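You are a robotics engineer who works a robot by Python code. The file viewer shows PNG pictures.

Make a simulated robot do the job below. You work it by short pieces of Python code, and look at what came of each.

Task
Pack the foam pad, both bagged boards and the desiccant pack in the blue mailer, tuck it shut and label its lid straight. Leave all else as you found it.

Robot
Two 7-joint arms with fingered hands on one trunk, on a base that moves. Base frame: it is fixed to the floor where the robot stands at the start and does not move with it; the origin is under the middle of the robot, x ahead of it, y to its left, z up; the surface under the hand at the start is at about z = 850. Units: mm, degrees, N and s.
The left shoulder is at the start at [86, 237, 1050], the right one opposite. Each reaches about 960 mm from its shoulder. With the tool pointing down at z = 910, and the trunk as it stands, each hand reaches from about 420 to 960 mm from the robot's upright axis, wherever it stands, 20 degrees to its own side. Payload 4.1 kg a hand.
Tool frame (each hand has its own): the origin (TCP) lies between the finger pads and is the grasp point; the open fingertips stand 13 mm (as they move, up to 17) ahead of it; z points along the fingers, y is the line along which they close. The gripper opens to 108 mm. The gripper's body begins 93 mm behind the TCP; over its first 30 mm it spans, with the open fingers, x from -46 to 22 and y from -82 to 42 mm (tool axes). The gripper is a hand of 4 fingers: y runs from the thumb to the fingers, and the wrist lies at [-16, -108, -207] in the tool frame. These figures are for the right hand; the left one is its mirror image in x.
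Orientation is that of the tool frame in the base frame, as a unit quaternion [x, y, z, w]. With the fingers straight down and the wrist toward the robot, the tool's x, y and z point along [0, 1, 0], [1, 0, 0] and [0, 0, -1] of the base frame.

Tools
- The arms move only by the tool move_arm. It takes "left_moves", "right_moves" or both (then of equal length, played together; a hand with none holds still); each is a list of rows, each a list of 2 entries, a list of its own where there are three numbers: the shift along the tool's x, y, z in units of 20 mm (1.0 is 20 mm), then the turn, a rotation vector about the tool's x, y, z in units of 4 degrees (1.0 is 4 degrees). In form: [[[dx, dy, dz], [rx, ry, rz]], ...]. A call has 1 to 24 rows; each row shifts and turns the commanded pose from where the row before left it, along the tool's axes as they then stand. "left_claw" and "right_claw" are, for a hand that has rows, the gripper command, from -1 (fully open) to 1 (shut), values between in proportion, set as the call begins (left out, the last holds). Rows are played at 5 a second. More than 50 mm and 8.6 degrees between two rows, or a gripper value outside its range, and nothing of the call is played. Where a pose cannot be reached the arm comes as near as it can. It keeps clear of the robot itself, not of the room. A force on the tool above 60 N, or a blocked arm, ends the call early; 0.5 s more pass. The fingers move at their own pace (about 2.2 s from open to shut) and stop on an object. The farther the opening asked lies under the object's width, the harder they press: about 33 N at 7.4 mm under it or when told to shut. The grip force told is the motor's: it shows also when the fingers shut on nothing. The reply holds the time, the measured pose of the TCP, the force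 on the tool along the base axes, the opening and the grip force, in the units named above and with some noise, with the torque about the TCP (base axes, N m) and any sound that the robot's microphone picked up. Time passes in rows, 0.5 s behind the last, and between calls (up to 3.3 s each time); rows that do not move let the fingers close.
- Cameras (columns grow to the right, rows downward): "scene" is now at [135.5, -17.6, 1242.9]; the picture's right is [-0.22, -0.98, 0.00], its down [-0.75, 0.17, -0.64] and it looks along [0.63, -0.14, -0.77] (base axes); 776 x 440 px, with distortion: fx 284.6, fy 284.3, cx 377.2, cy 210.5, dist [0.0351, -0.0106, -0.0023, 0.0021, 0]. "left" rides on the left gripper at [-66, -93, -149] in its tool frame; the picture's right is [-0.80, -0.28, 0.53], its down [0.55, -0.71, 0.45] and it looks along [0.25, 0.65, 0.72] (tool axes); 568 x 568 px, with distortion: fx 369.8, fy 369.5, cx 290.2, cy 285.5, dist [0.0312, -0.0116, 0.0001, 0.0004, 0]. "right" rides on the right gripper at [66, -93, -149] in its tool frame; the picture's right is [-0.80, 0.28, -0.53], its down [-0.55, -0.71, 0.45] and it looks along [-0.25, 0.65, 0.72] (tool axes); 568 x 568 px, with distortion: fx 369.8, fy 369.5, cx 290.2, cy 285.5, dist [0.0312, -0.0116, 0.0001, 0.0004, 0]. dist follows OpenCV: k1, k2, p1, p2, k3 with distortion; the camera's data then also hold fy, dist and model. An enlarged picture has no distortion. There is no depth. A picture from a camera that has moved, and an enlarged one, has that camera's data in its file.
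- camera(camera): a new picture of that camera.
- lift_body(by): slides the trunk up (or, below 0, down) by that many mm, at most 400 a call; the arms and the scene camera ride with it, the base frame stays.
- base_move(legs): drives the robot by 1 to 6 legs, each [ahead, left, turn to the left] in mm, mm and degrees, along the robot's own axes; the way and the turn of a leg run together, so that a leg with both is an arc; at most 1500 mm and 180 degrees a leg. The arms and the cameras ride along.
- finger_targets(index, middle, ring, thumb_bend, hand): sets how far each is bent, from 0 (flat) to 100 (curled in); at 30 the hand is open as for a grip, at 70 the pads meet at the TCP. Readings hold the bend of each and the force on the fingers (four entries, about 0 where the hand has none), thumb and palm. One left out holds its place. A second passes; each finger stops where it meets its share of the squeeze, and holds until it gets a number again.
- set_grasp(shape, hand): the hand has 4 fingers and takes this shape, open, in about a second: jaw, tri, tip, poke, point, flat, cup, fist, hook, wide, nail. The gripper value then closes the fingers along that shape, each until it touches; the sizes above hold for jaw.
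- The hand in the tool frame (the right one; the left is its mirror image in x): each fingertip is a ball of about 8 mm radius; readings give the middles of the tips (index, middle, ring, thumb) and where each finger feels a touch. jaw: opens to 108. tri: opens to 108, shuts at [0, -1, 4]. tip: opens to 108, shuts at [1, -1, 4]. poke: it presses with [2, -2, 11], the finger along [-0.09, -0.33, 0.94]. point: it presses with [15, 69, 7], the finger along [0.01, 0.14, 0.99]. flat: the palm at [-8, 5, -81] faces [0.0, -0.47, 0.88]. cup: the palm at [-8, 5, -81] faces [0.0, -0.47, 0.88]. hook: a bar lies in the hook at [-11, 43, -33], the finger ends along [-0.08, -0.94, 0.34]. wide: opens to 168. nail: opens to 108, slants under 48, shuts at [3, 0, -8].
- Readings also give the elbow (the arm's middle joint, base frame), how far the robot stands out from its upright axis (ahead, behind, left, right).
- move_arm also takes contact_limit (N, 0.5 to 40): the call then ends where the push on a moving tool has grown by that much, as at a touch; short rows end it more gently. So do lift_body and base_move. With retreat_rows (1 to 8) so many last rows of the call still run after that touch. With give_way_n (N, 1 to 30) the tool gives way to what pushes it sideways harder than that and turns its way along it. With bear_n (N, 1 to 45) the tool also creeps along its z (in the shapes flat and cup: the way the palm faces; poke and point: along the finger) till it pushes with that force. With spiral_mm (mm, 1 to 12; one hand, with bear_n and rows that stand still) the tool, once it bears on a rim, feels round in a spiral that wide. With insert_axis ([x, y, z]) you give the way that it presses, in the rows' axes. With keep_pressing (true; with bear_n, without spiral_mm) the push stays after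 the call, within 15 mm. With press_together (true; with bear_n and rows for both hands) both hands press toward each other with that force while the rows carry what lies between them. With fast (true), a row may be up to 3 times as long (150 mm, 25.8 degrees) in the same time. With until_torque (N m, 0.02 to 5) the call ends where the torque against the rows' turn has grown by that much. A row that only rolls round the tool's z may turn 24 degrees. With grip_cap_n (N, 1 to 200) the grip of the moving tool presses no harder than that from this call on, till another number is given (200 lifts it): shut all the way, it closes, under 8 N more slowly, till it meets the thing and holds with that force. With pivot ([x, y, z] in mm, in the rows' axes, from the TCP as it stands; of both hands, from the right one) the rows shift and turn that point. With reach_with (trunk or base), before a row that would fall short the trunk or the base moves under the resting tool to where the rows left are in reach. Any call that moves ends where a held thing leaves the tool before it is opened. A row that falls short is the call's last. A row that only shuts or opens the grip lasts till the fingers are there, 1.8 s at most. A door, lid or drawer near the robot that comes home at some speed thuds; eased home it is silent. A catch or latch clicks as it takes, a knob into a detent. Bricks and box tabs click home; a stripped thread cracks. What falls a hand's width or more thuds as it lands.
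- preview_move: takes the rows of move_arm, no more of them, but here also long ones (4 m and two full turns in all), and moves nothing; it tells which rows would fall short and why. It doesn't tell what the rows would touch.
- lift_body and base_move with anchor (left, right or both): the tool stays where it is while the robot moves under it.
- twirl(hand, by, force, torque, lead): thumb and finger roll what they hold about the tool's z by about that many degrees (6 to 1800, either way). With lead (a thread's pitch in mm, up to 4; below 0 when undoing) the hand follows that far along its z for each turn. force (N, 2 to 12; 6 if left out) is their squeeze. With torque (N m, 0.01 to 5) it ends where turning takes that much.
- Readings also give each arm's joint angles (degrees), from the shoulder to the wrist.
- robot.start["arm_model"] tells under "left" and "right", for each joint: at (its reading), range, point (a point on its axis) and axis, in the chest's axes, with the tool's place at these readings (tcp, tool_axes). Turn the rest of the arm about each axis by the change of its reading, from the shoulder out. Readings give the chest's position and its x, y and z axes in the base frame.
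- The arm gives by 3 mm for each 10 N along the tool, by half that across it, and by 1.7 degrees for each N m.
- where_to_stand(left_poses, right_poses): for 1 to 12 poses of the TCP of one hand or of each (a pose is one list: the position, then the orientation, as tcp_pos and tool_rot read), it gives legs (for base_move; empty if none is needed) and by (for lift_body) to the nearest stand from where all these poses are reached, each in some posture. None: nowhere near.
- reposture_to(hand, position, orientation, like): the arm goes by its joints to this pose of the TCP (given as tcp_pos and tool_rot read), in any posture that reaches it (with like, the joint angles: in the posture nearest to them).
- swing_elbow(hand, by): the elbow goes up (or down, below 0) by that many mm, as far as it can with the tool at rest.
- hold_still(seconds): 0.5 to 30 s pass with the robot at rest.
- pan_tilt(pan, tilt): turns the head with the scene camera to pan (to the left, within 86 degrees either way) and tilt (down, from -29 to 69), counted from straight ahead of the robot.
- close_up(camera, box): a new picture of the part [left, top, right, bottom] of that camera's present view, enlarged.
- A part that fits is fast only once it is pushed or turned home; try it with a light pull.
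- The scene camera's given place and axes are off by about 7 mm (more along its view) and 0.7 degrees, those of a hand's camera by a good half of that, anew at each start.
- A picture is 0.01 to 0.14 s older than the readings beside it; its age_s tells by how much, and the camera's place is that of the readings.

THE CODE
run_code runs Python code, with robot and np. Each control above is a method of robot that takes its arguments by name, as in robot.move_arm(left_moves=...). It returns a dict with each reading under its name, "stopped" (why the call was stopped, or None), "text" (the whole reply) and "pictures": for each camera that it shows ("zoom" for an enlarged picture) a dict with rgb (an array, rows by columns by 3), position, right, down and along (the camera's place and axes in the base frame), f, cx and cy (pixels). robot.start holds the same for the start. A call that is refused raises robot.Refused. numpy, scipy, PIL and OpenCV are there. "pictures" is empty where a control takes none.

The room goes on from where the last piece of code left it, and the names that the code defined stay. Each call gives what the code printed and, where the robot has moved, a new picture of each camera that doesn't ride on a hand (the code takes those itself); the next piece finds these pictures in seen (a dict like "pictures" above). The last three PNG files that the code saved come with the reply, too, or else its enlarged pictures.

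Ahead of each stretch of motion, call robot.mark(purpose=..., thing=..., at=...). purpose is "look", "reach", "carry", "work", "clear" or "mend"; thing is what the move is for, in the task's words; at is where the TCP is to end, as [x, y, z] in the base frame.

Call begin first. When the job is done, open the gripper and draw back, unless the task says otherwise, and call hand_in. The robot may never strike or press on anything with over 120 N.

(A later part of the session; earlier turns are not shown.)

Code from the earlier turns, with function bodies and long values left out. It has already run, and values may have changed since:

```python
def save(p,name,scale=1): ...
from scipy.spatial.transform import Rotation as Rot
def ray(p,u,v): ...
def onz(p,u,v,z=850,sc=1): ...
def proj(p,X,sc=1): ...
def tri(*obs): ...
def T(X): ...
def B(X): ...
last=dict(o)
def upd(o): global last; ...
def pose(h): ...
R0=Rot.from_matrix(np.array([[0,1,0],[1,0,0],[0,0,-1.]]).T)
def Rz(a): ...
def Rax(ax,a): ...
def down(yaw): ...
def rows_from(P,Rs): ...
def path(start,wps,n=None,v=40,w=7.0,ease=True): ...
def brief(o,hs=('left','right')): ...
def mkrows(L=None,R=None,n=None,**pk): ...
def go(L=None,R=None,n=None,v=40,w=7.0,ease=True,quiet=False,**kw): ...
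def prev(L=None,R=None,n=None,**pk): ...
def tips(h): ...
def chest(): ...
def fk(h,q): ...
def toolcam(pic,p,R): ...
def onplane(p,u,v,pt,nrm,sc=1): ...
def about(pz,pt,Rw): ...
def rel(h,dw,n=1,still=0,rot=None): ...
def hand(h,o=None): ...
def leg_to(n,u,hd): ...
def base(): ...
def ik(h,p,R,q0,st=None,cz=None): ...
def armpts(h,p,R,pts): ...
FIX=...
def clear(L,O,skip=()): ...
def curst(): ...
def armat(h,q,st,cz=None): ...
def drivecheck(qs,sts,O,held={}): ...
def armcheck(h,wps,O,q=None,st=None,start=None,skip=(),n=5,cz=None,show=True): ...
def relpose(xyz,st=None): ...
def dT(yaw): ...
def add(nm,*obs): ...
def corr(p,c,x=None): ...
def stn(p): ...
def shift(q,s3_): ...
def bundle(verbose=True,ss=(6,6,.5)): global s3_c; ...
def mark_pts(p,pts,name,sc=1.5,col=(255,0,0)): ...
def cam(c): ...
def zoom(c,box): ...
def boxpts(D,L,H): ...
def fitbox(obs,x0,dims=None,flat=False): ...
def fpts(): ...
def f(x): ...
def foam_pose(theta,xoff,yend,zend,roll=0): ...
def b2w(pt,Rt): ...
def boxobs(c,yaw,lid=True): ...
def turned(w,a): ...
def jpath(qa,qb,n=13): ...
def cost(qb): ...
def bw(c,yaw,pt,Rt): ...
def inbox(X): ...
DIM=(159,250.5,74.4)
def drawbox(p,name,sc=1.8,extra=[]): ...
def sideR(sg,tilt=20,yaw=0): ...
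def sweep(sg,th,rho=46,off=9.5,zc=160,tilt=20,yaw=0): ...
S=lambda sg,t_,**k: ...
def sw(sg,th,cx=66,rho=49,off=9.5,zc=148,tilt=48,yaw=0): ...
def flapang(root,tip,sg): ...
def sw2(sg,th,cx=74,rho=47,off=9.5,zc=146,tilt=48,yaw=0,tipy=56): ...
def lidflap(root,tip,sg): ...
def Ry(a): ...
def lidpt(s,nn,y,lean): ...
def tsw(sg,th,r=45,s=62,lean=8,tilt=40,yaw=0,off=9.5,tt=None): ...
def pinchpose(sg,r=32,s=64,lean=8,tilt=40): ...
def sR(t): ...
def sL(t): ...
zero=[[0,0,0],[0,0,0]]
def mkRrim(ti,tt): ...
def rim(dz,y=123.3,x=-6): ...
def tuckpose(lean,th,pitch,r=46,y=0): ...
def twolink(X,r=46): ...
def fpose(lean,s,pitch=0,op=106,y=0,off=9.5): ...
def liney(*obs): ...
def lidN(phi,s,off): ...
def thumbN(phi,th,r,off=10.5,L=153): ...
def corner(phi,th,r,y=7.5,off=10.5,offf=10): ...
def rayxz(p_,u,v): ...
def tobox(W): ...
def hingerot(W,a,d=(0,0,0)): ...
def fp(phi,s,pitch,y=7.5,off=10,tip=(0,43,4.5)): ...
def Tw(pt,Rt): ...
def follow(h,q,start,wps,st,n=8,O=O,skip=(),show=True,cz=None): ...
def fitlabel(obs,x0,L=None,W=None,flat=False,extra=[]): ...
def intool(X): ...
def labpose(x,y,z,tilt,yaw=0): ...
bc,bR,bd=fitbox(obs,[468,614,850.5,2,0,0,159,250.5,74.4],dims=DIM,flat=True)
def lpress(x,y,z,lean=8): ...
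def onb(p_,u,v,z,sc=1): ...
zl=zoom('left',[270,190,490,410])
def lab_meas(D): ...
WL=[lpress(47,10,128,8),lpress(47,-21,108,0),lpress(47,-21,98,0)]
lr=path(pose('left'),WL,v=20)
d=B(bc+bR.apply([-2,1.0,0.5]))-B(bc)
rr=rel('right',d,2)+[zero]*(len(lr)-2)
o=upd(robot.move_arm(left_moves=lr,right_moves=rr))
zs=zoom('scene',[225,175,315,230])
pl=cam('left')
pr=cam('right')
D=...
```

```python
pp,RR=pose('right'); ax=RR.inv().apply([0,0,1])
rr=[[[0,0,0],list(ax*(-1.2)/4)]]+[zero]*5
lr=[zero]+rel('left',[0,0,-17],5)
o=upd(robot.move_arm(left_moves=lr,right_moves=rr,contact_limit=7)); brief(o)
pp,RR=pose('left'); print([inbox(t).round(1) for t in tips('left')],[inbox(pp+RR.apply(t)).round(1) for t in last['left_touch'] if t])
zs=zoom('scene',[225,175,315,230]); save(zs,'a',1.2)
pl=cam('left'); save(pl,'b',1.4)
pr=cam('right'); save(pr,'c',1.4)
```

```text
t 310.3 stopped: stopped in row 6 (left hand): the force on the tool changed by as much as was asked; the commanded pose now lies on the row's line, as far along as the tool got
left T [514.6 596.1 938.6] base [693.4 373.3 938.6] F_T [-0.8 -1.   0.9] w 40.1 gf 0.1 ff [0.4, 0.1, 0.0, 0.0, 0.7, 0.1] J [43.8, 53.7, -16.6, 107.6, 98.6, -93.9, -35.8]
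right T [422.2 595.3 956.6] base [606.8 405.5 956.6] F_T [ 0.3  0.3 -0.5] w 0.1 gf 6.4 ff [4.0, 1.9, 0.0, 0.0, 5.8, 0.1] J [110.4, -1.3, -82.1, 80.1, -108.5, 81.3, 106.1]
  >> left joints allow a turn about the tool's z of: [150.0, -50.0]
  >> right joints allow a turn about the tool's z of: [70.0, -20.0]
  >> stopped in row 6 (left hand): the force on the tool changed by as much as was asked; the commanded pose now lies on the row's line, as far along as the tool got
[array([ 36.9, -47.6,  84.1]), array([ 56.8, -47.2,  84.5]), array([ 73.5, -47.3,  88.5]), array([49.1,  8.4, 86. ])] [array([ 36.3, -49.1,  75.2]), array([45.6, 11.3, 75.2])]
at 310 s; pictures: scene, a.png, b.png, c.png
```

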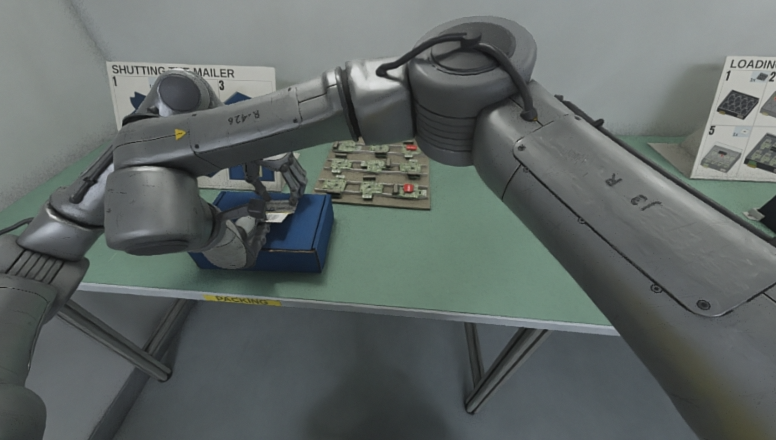

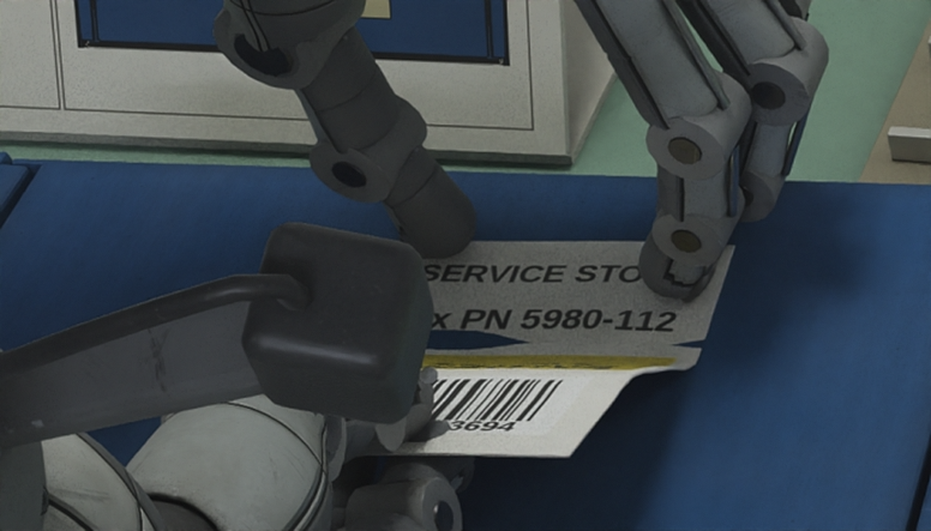

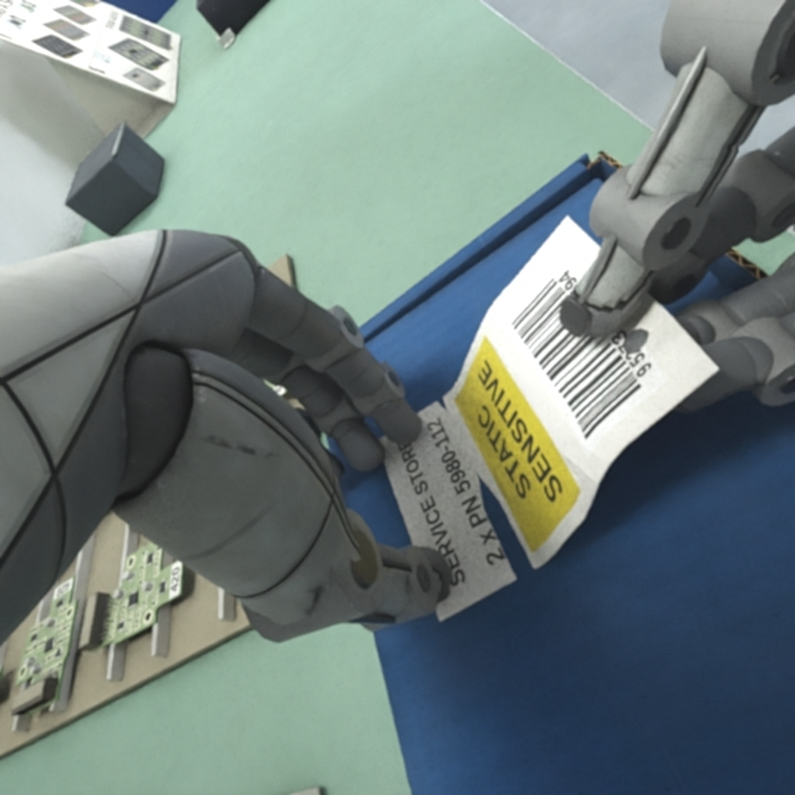

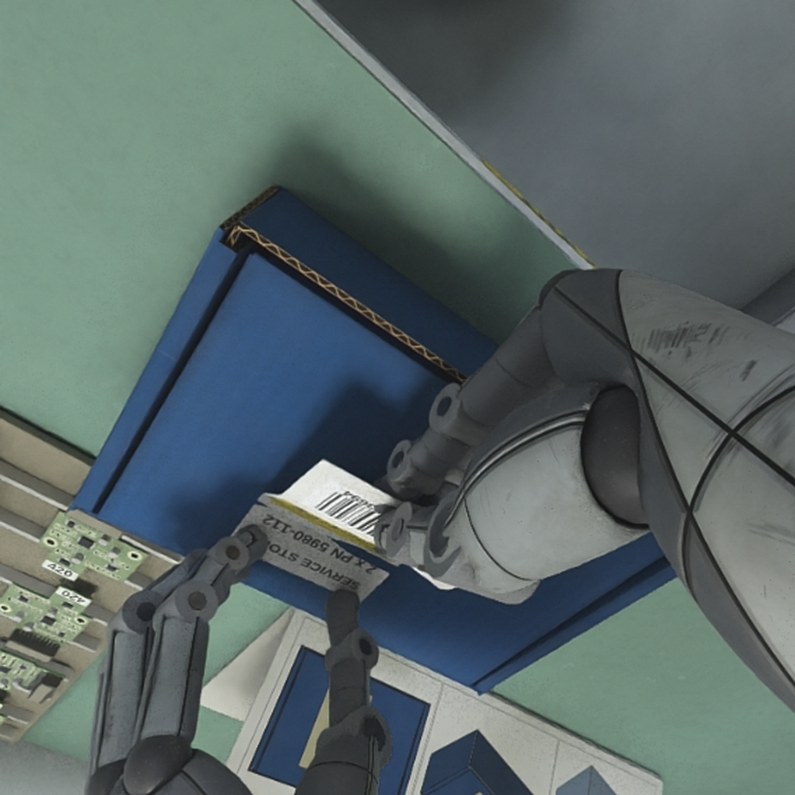

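```python
zl=zoom('left',[260,260,420,460]); save(zl,'a',1.4)
print('L: FL',onb(pl,441,620,74.5,1.4),'leftedge',onb(pl,516,579,74.3,1.4),'FR',onb(pl,381,440,74.5,1.4),'rightedge',onb(pl,439,401,74.3,1.4))
print('S: FR',onb(zs,734,246,74.5,1.2),'far',onb(zs,480,240,74.5,1.2),'right',onb(zs,705,340,74.3,1.2))
print('back edge',onb(pl,340,485,74.4,1.4),onb(pl,378,645,74.4,1.4),onb(pl,411,790,74.4,1.4),onb(zs,300,168,74.4,1.2),onb(zs,700,178,74.4,1.2),onb(zs,900,184,74.4,1.2))
```

```text
L: FL [51.7 17.3 74.5] leftedge [23.7 17.2 74.3] FR [ 51.6 -58.   74.5] rightedge [ 22.2 -57.9  74.3]
S: FR [ 54.2 -57.9  74.5] far [54.1  0.7 74.5] right [ 23.1 -59.   74.3]
back edge [ 75.9 -50.4  74.4] [76.4 14.4 74.4] [77.2 54.  74.4] [78.1 51.2 74.4] [ 78.  -44.   74.4] [ 77.7 -91.3  74.4]
at 310 s; pictures: a.png
```

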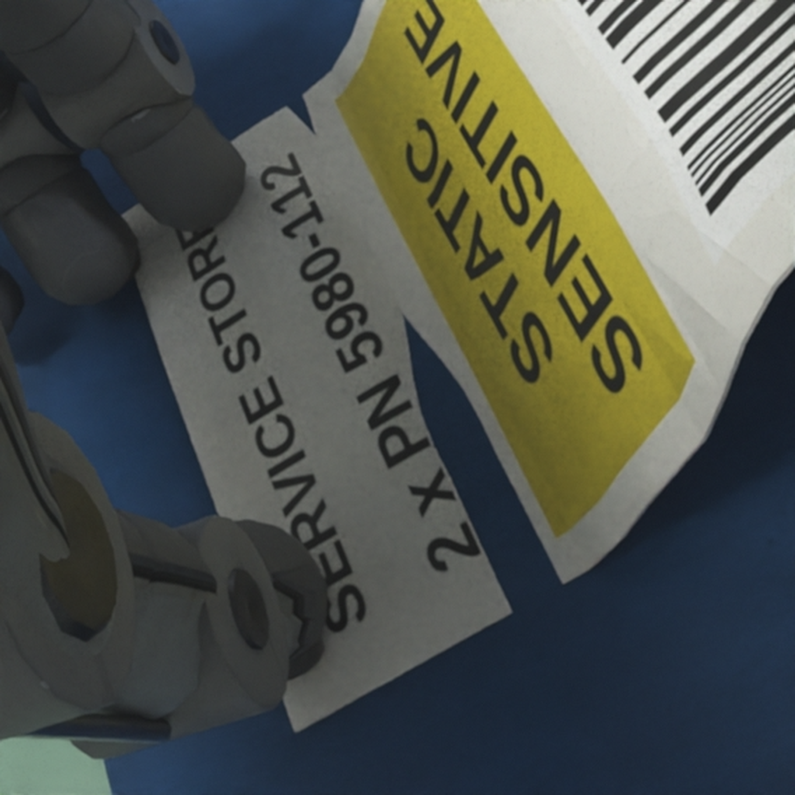

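```python
gR,RgR=tobox(pose('right'))
WR=[b2w(gR+[0,0,4],RgR),b2w(gR+[-18,0,3],RgR),b2w(gR+[-52,0,-4],RgR)]
rr=path(pose('right'),WR[:1],n=2,ease=False)+[zero]+path(WR[0],WR[1:],n=6)
lr=rel('left',[0,0,-2.5],1)+[zero]*(len(rr)-1)
robot.mark(purpose='clear',thing='label (near end let go)',at=list(WR[-1][0]))
o=upd(robot.move_arm(left_moves=lr,right_moves=rr,right_claw=1-2*14/168)); brief(o)
zs=zoom('scene',[215,175,325,250]); save(zs,'a',1.2)
pl=cam('left'); save(pl,'b',1.4)
pr=cam('right'); save(pr,'c',1.4)
```

```text
t 312.6 stopped: None
left T [514.4 596.4 938.3] base [693.3 373.7 938.3] F_T [-1.2 -0.2  6. ] w 40.6 gf 0.1 ff [0.0, 3.4, 0.0, 0.0, 2.9, 0.1] J [43.7, 53.6, -16.6, 107.5, 98.5, -93.8, -36.1]
right T [370.2 593.3 953.6] base [557.5 422.2 953.6] F_T [ 0.8  0.3 -0.4] w 14.6 gf 0.0 ff [0.0, 0.5, 0.0, 0.0, 0.0, 0.1] J [114.8, -3.3, -83.5, 85.5, -105.6, 81.4, 114.5]
  >> left joints allow a turn about the tool's z of: [100.0, -180.0]
  >> right joints allow a turn about the tool's z of: [70.0, -10.0]
at 313 s; pictures: scene, a.png, b.png, c.png
```

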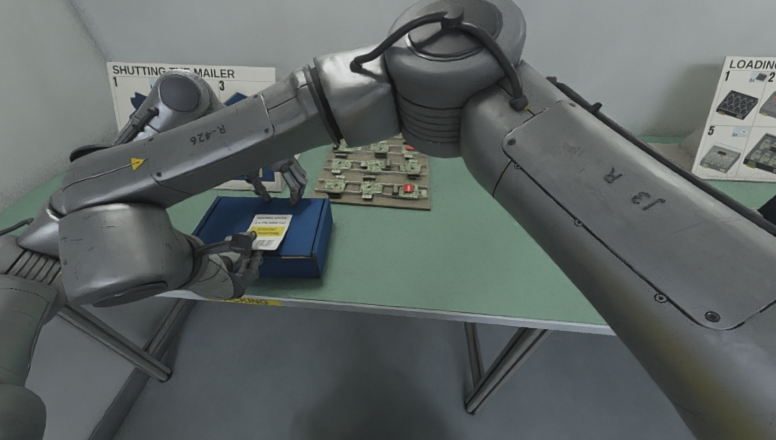

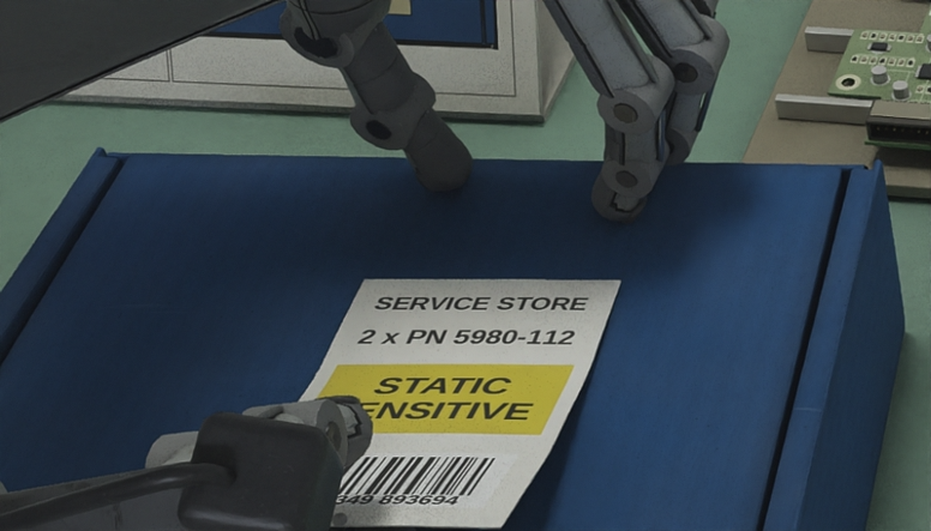

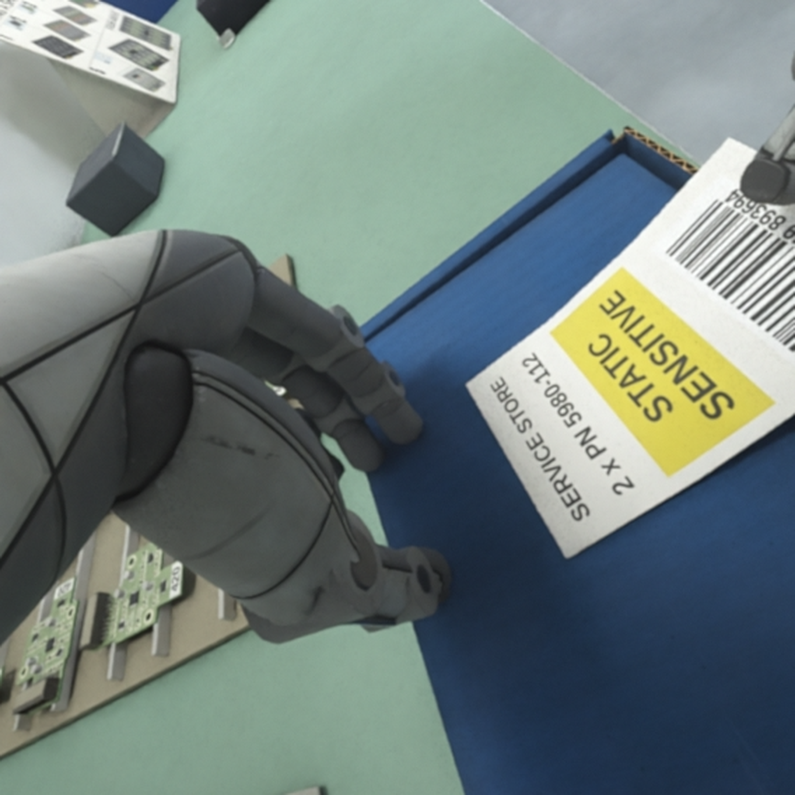

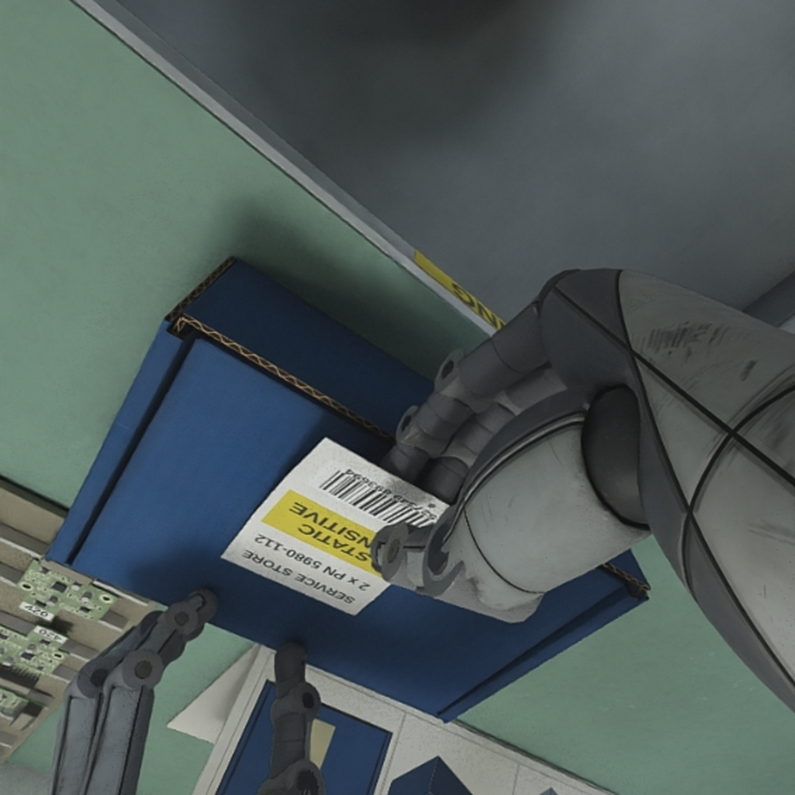

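```python
print(last['right_fingertips'],last['right_touch'],last['right_bend'])
zr=zoom('right',[200,290,350,440]); save(zr,'a',1.4)
zs2=zoom('scene',[225,222,295,272]); save(zs2,'b',1.2)
zs=zoom('scene',[175,180,345,290]); save(zs,'c',1.3)
```

```text
[[8.9, 13.7, 4.6], [-9.4, 14.9, 4.1], [-27.7, 15.7, 0.3], [0.4, -15.6, 3.6]] [None, [-9.8, 8.8, 3.7], None, None] [65.0, 65.0, 65.0, 65.0]
at 313 s; pictures: a.png, b.png, c.png
```

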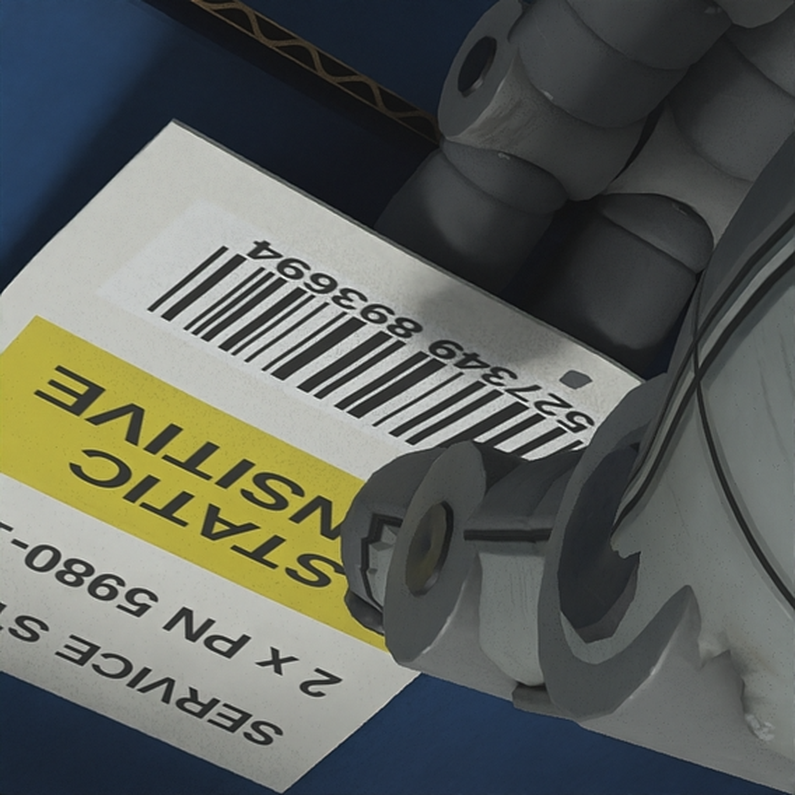

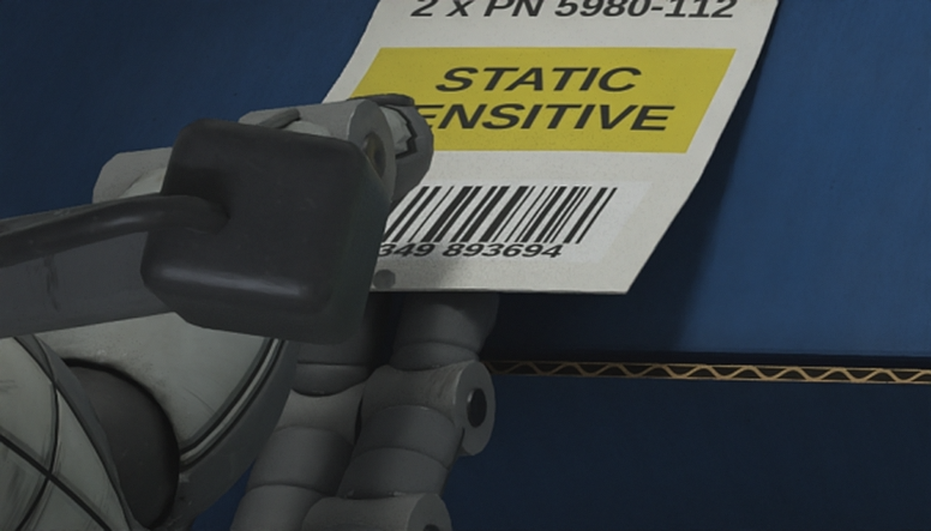

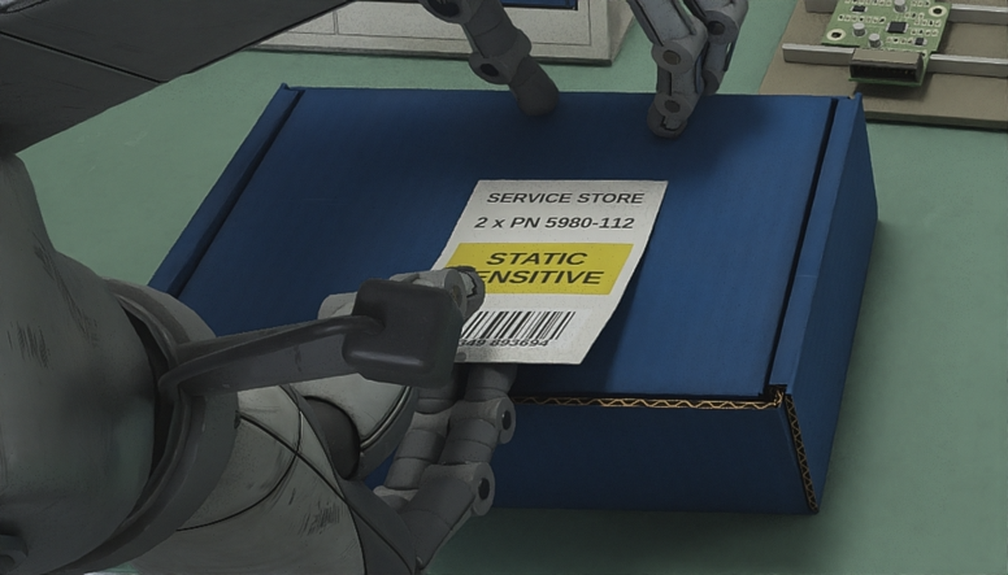

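```python
obs=[('BLt',zs,283,85,1.3),('BRt',zs,861,95,1.3),('BRb',zs,878,222,1.3),('FRt',zs,794,388,1.3),('FRb',zs,818,514,1.3)]
bc,bR,bd=fitbox(obs,[455,614,850.5,2,0,0,159,250.5,74.4],dims=DIM,flat=True)
byaw=bR.as_euler('xyz',degrees=True)[2]; O=FIX+boxobs(bc,byaw)[:1]
D={'FR':[(zs,668,181,1.3),(pr,221,557,1.4),(pl,467,385,1.4)],'FL':[(zs,478,180,1.3),(pr,355,614,1.4),(pl,567,558,1.4)],
   'yFR':[(zs,633,243,1.3),(pr,261,520,1.4),(pl,550,331,1.4)],'yNR':[(zs,610,294,1.3),(pr,290,489,1.4),(pl,623,267,1.4)],
   'NR':[(zs,580,363,1.3),(pr,326,438,1.4),(pl,727,139,1.4)]}
m=lab_meas(D)
print('on lid FL',onb(pl,567,558,74.5,1.4),onb(zs,478,180,74.5,1.3),' FR',onb(pl,467,385,74.5,1.4),onb(zs,668,181,74.5,1.3))
print('R',inbox(pose('right')[0]),[inbox(t).round(1) for t in tips('right')]); print('L',inbox(pose('left')[0]),[inbox(t).round(1) for t in tips('left')])
# right index joints
for nm,a,b in (('DIP',(478,405),(476,64)),):
    X,e=tri((zs2,*a,1.2),(zr,*b,1.4)); print(nm,inbox(X),intool(X),e)
for nm,a,b in (('DIP',(506,420),(404,425)),('PIP',(484,488),(447,368))):
    X,e=tri((zs,*a,1.3),(pr,*b,1.4)); print(nm,inbox(X),intool(X),e)
```

```text
fit [452.4 613.6 850.5   3.    0.    0.  159.  250.5  74.4] rms mm 1.09
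FR [ 23.9 -54.   75. ] [2.2, 3.2, 1.4]  R+L [ 22.9 -52.3  76.7]  S+L [ 24.5 -56.1  74.5]
FL [21.7 21.2 75.4] [1.5, 3.4, 2.1]  R+L [21.  21.9 76.1]  S+L [22.7 19.7 75.2]
yFR [-12.7 -50.4  77.1] [1.9, 3.4, 1.8]  R+L [-13.3 -49.1  78.3]  S+L [-12.2 -52.4  77.1]
yNR [-43.4 -50.9  82.7] [2.4, 3.6, 1.6]  R+L [-43.9 -49.3  84. ]  S+L [-43.1 -53.2  82.3]
NR [-86.2 -56.3  96.7] [2.1, 4.0, 2.3]  R+L [-86.2 -54.8  97.9]  S+L [-86.  -58.8  96.5]
on lid FL [23.1 19.2 74.5] [22.9 20.3 74.5]  FR [ 24.5 -56.2  74.5] [ 24.5 -56.1  74.5]
R [-83.1 -15.9 103.1] [array([-83.5, -23.9,  88.1]), array([-84.1,  -5.5,  88.3]), array([-87.7,  12.8,  89.9]), array([-74.5, -17.2, 116.5])]
L [ 61.  -20.4  87.8] [array([ 51.4, -47.8,  83.8]), array([ 71.3, -47.6,  84.2]), array([ 87.9, -47.9,  88.2]), array([63.9,  8.8, 84.4])]
DIP [-86.4 -22.2  61.5] [ 8.9 39.8 10.8] [2.4, 2.4]
DIP [-83.  -19.9  57.2] [ 6.9 42.8 15.5] [1.5, 1.5]
PIP [-126.6  -32.1   79.7] [ 18.2  35.6 -33.2] [2.5, 2.5]
at 313 s; pictures: none, as the robot has not moved
```

```python
robot.mark(purpose='mend',thing='label (taken up to lay it again)',at=list(b2w(np.array([-50,-18,112]),R0)[0]))
lr=rel('left',B(bc+bR.apply([-6,6,34]))-B(bc),4)
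rr=[zero]*4
o=upd(robot.move_arm(left_moves=lr,right_moves=rr,right_claw=1,grip_cap_n=4,)); 
o=upd(robot.move_arm(right_moves=[zero]*2+rel('right',B(bc+bR.apply([3,0,16]))-B(bc),4))); brief(o)
print(last['right_fingertips'],last['right_touch'],inbox(pose('right')[0]))
zs=zoom('scene',[175,180,345,290]); save(zs,'a',1.3)
pl=cam('left'); save(pl,'b',1.4)
pr=cam('right'); save(pr,'c',1.4)
```

```text
t 315.6 stopped: None
left T [507.8 601.9 969. ] base [689.1 381.2 969. ] F_T [-0.1 -0.3  0.2] w 39.8 gf 0.0 ff [0.0, 0.1, 0.1, 0.0, 0.0, 0.1] J [45.7, 55.5, -14.9, 108.1, 101.7, -95.7, -34.0]
right T [373.6 593.2 968.1] base [560.6 420.9 968.1] F_T [-0.1  0.1 -0.2] w 0.0 gf 3.9 ff [2.3, 0.6, 0.0, 0.0, 2.9, 0.1] J [118.4, -2.1, -84.6, 85.1, -101.8, 79.1, 113.8]
  >> right joints allow a turn about the tool's z of: [70.0, 0.0]
[[10.0, 4.2, 5.3], [-9.0, 13.2, 4.2], [-27.7, 3.1, 0.1], [1.0, -6.8, 2.7]] [[7.0, -1.5, 3.8], [-11.3, 6.3, 2.5], None, [3.0, 0.3, 4.4]] [-79.8 -16.2 117.6]
at 316 s; pictures: scene, a.png, b.png, c.png
```

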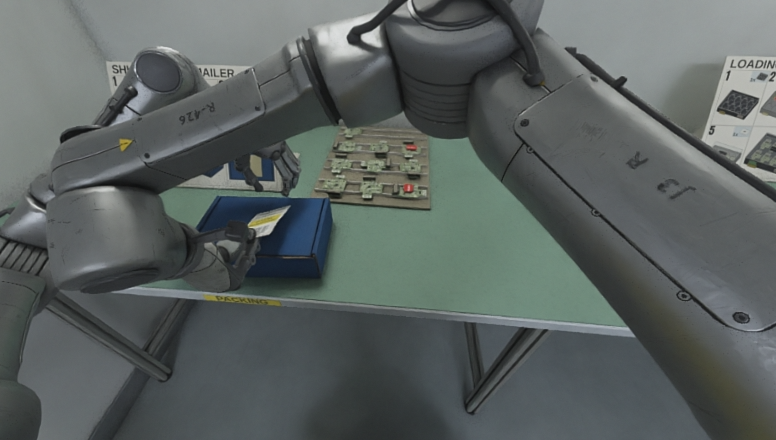

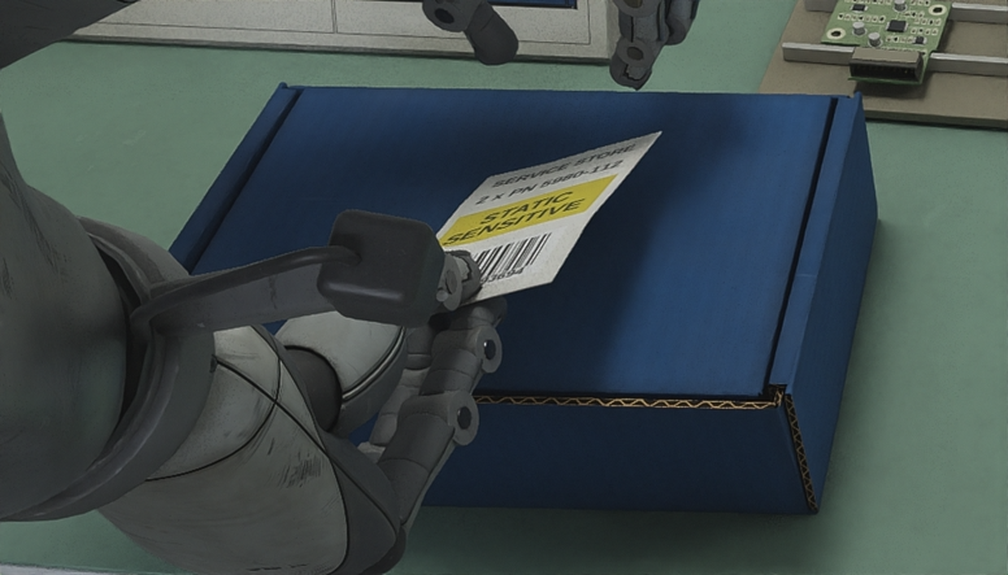

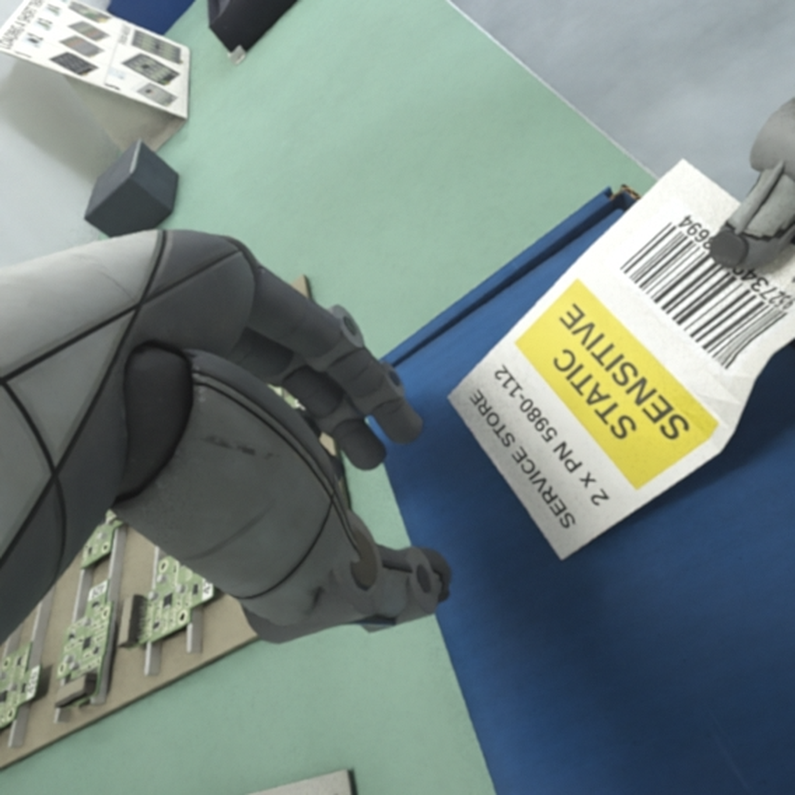

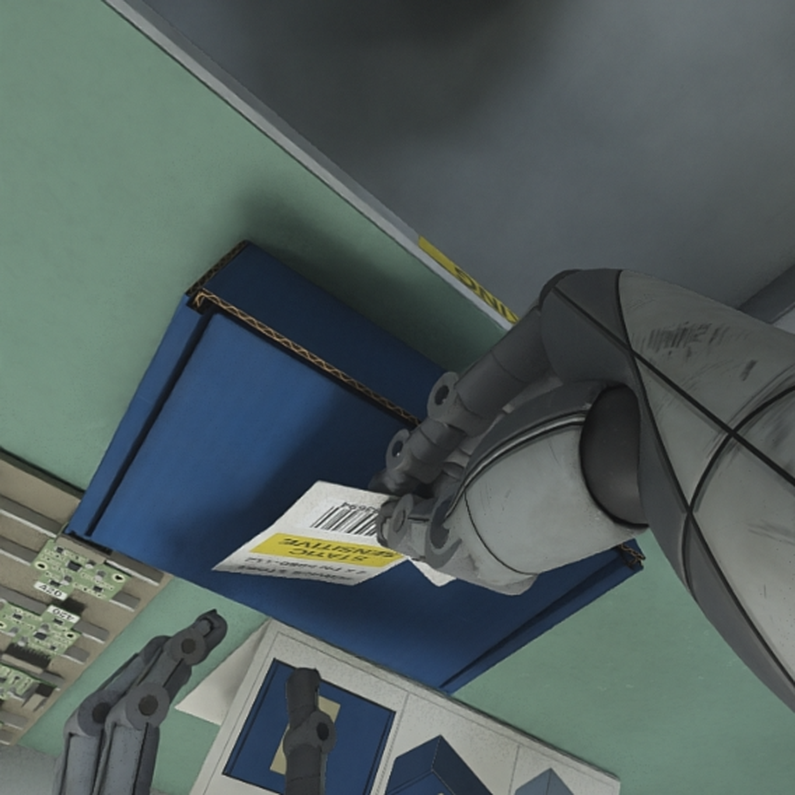

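```python
D={'FR':[(zs,661,131,1.3),(pr,211,570,1.4),(pl,448,397,1.4)],'FL':[(zs,494,176,1.3),(pr,357,586,1.4),(pl,562,560,1.4)],'NR':[(zs,553,281,1.3),(pr,318,481,1.4),(pl,683,160,1.4)]}
m=lab_meas(D)
print([inbox(t).round(1) for t in tips('left')])
```

```text
FR [ 29.4 -54.9  96.8] [2.0, 3.2, 1.8]  R+L [ 28.5 -53.3  98.5]  S+L [ 30.  -57.   96.4]
FL [23.5 17.3 75.2] [3.6, 5.9, 2.6]  R+L [21.9 19.1 77.4]  S+L [25.4 14.5 73.7]
NR [-78.8 -53.  128.5] [2.5, 4.2, 2.1]  R+L [-79.  -51.3 129.7]  S+L [-78.5 -55.7 128.3]
[array([ 45.1, -42. , 114.5]), array([ 64.1, -42.8, 113.2]), array([ 81.6, -42. , 118.9]), array([ 57.6,  14.6, 115.1])]
at 316 s; pictures: none, as the robot has not moved
```

```python
gR,RgR=tobox(pose('right'))
WR=[b2w(gR+[4,-0.5,9],RgR),b2w(np.array([-44.5,-18,126]),RgR),b2w(np.array([-43.5,-18,117]),RgR)]
rr=path(pose('right'),WR,v=12)
lr=rel('left',B(bc+bR.apply([-6,0,14]))-B(bc),2); lr+=[zero]*(len(rr)-2)
o=upd(robot.move_arm(left_moves=lr,right_moves=rr))
o=upd(robot.move_arm(right_moves=rel('right',[0,0,-3],3)+[zero]*2,right_claw=1-2*13/168)); brief(o)
print(last['right_fingertips'],last['right_touch'],inbox(pose('right')[0]))
zs=zoom('scene',[215,175,325,250]); save(zs,'a',1.2)
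pl=cam('left'); save(pl,'b',1.4)
pr=cam('right'); save(pr,'c',1.4)
```

```text
t 319.3 stopped: None
left T [502.2 601.  983.1] base [683.6 382.3 983.1] F_T [ 0.1 -0.2 -1.2] w 39.8 gf 0.0 ff [0.0, 0.1, 0.1, 0.0, 0.1, 0.1] J [46.4, 56.3, -14.1, 109.1, 103.1, -96.3, -32.4]
right T [408.9 592.  965.3] base [593.2 407.2 965.3] F_T [-0.2  0.7  0.3] w 14.1 gf 0.0 ff [0.9, 0.1, 0.0, 0.0, 0.1, 0.0] J [116.3, -0.7, -85.9, 81.7, -102.6, 77.2, 109.0]
  >> right joints allow a turn about the tool's z of: [70.0, -10.0]
[[7.4, 15.2, 4.5], [-8.8, 14.5, 5.2], [-26.8, 14.6, 0.7], [0.2, -14.8, 3.2]] [[9.1, 8.0, 4.2], None, None, None] [-44.5 -19.2 114.8]
at 319 s; pictures: scene, a.png, b.png, c.png
```

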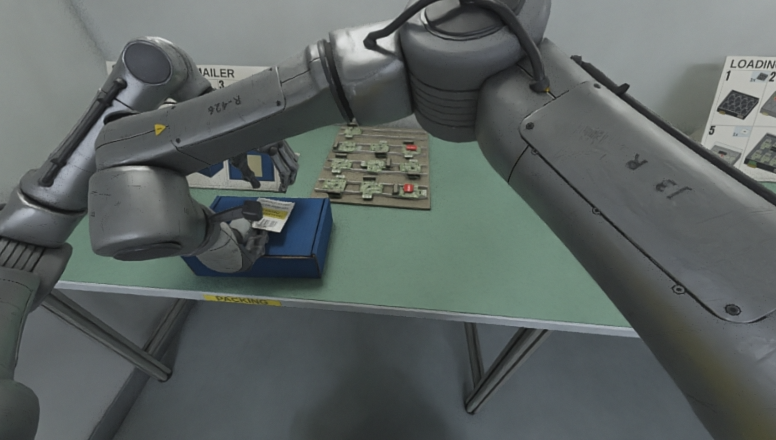

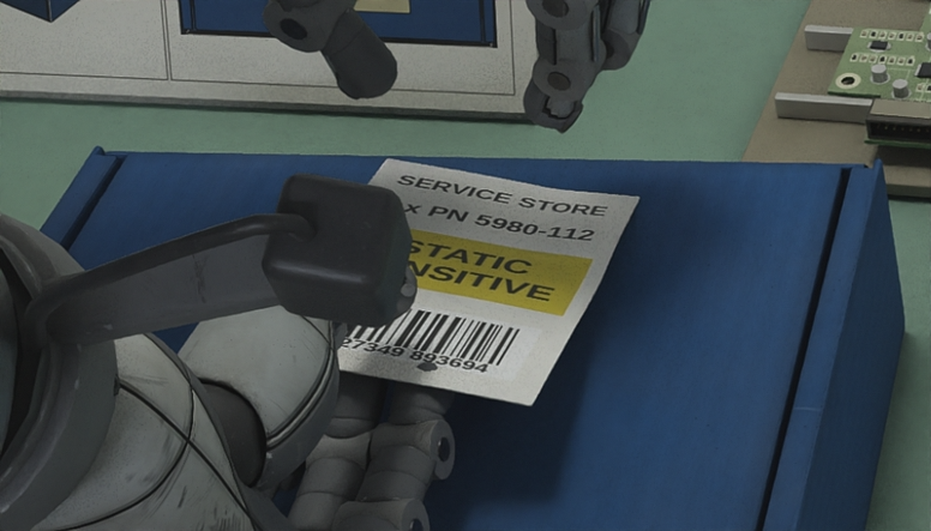

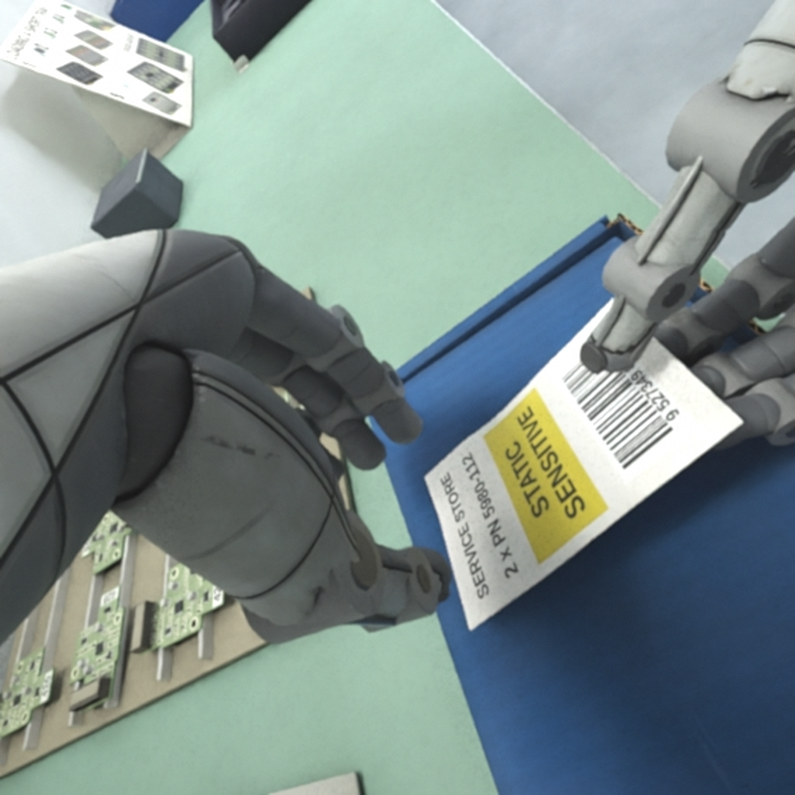

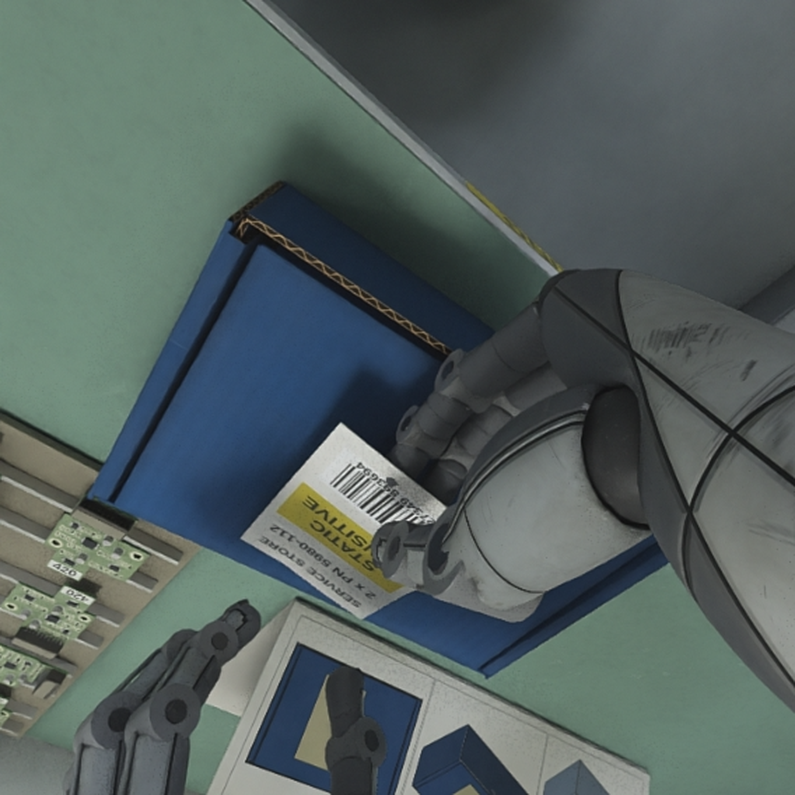

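```python
D={'FR':[(zs,640,197,1.2),(pr,241,539,1.4),(pl,425,477,1.4)],'FL':[(zs,387,158,1.2),(pr,363,618,1.4),(pl,470,629,1.4)],
   'yFR':[(zs,591,259,1.2),(pr,275,512,1.4),(pl,484,436,1.4)],'yNR':[(zs,564,316,1.2),(pr,301,483,1.4),(pl,536,388,1.4)],
   'yFL':[(pr,391,596,1.4),(pl,540,565,1.4)],
   'NR':[(zs,531,405,1.2),(pr,341,423,1.4)]}
m=lab_meas(D)
print('FR on lid',onb(pl,425,477,75,1.4),onb(zs,640,197,75,1.2))
print('back edge',onb(pl,388,480,74.4,1.4),onb(pl,452,660,74.4,1.4),onb(pl,497,790,74.4,1.4),onb(zs,200,155,74.4,1.2),onb(zs,800,165,74.4,1.2))
print('NL by left ray',[onb(pl,743,423,z_,1.4) for z_ in (108,114,120)])
```

```text
FR [ 59.  -51.6  75.9] [2.4, 3.8, 1.7]  R+L [ 57.2 -49.8  78.2]  S+L [ 60.1 -53.8  75.3]
FL [58.6 22.5 89.5] [2.2, 4.2, 2.1]  R+L [57.3 23.4 90.6]  S+L [60.4 20.8 89.1]
yFR [ 23.1 -48.   83.5] [1.9, 3.0, 1.4]  R+L [ 22.1 -46.7  85. ]  S+L [ 23.9 -49.8  83.1]
yNR [ -7.2 -49.4  90.5] [2.3, 3.1, 1.1]  R+L [ -8.  -47.8  92.3]  S+L [ -6.6 -51.4  89.8]
yFL [22.4 18.5 99.2] [2.4, 2.4]
NR [-40.9 -49.8  88.1] [2.5, 2.5]
FR on lid [ 60.3 -54.1  75. ] [ 60.3 -53.7  75. ]
back edge [ 79.6 -65.1  74.4] [78.2 22.9 74.4] [78.  64.9 74.4] [76.9 90.2 74.4] [  77.3 -100.    74.4]
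NL by left ray [array([-51.1,  12.4, 108. ]), array([-49.8,  14.8, 114. ]), array([-48.5,  17.2, 120. ])]
at 319 s; pictures: none, as the robot has not moved
```

```python
gR,RgR=tobox(pose('right')); pp,RR=pose('right'); Ic=inbox(pp+RR.apply([9.1,8,4.2])); print(Ic)
ax=np.array([60.2,-54,75])-Ic; ax/=np.linalg.norm(ax)
dR=Rz(-2.2)*Rot.from_rotvec(ax*np.radians(-8))
W=[b2w(Ic+[-4.0,-0.5,1.0]+dR.apply(gR-Ic),dR*RgR)]
o=go(R=W,n=4,contact_limit=3)
print(last['right_fingertips'],last['right_touch'],inbox(pose('right')[0]),[inbox(t).round(0) for t in tips('right')])
zs=zoom('scene',[215,175,325,250]); save(zs,'a',1.2)
pl=cam('left'); save(pl,'b',1.4)
pr=cam('right'); save(pr,'c',1.4)
```

```text
[-43.4 -27.8 105.3]
t 320.7 stopped: None
right T [406.5 593.5 966.7] base [591.5 409.4 966.7] F_T [0.  0.4 0. ] w 13.4 gf 0.0 ff [0.9, 0.0, 0.1, 0.0, 0.0, 0.1] J [117.1, -3.7, -86.1, 76.1, -97.7, 82.0, 101.7]
  >> right joints allow a turn about the tool's z of: [80.0, 0.0]
[[8.6, 13.7, 4.0], [-8.8, 14.5, 5.2], [-26.8, 14.6, 0.7], [0.2, -14.8, 3.2]] [[9.1, 6.9, 4.8], None, None, None] [-46.8 -17.6 116.2] [array([-48., -27., 103.]), array([-47., -10., 100.]), array([-51.,   8., 101.]), array([-38., -17., 129.])]
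at 321 s; pictures: scene, a.png, b.png, c.png
```

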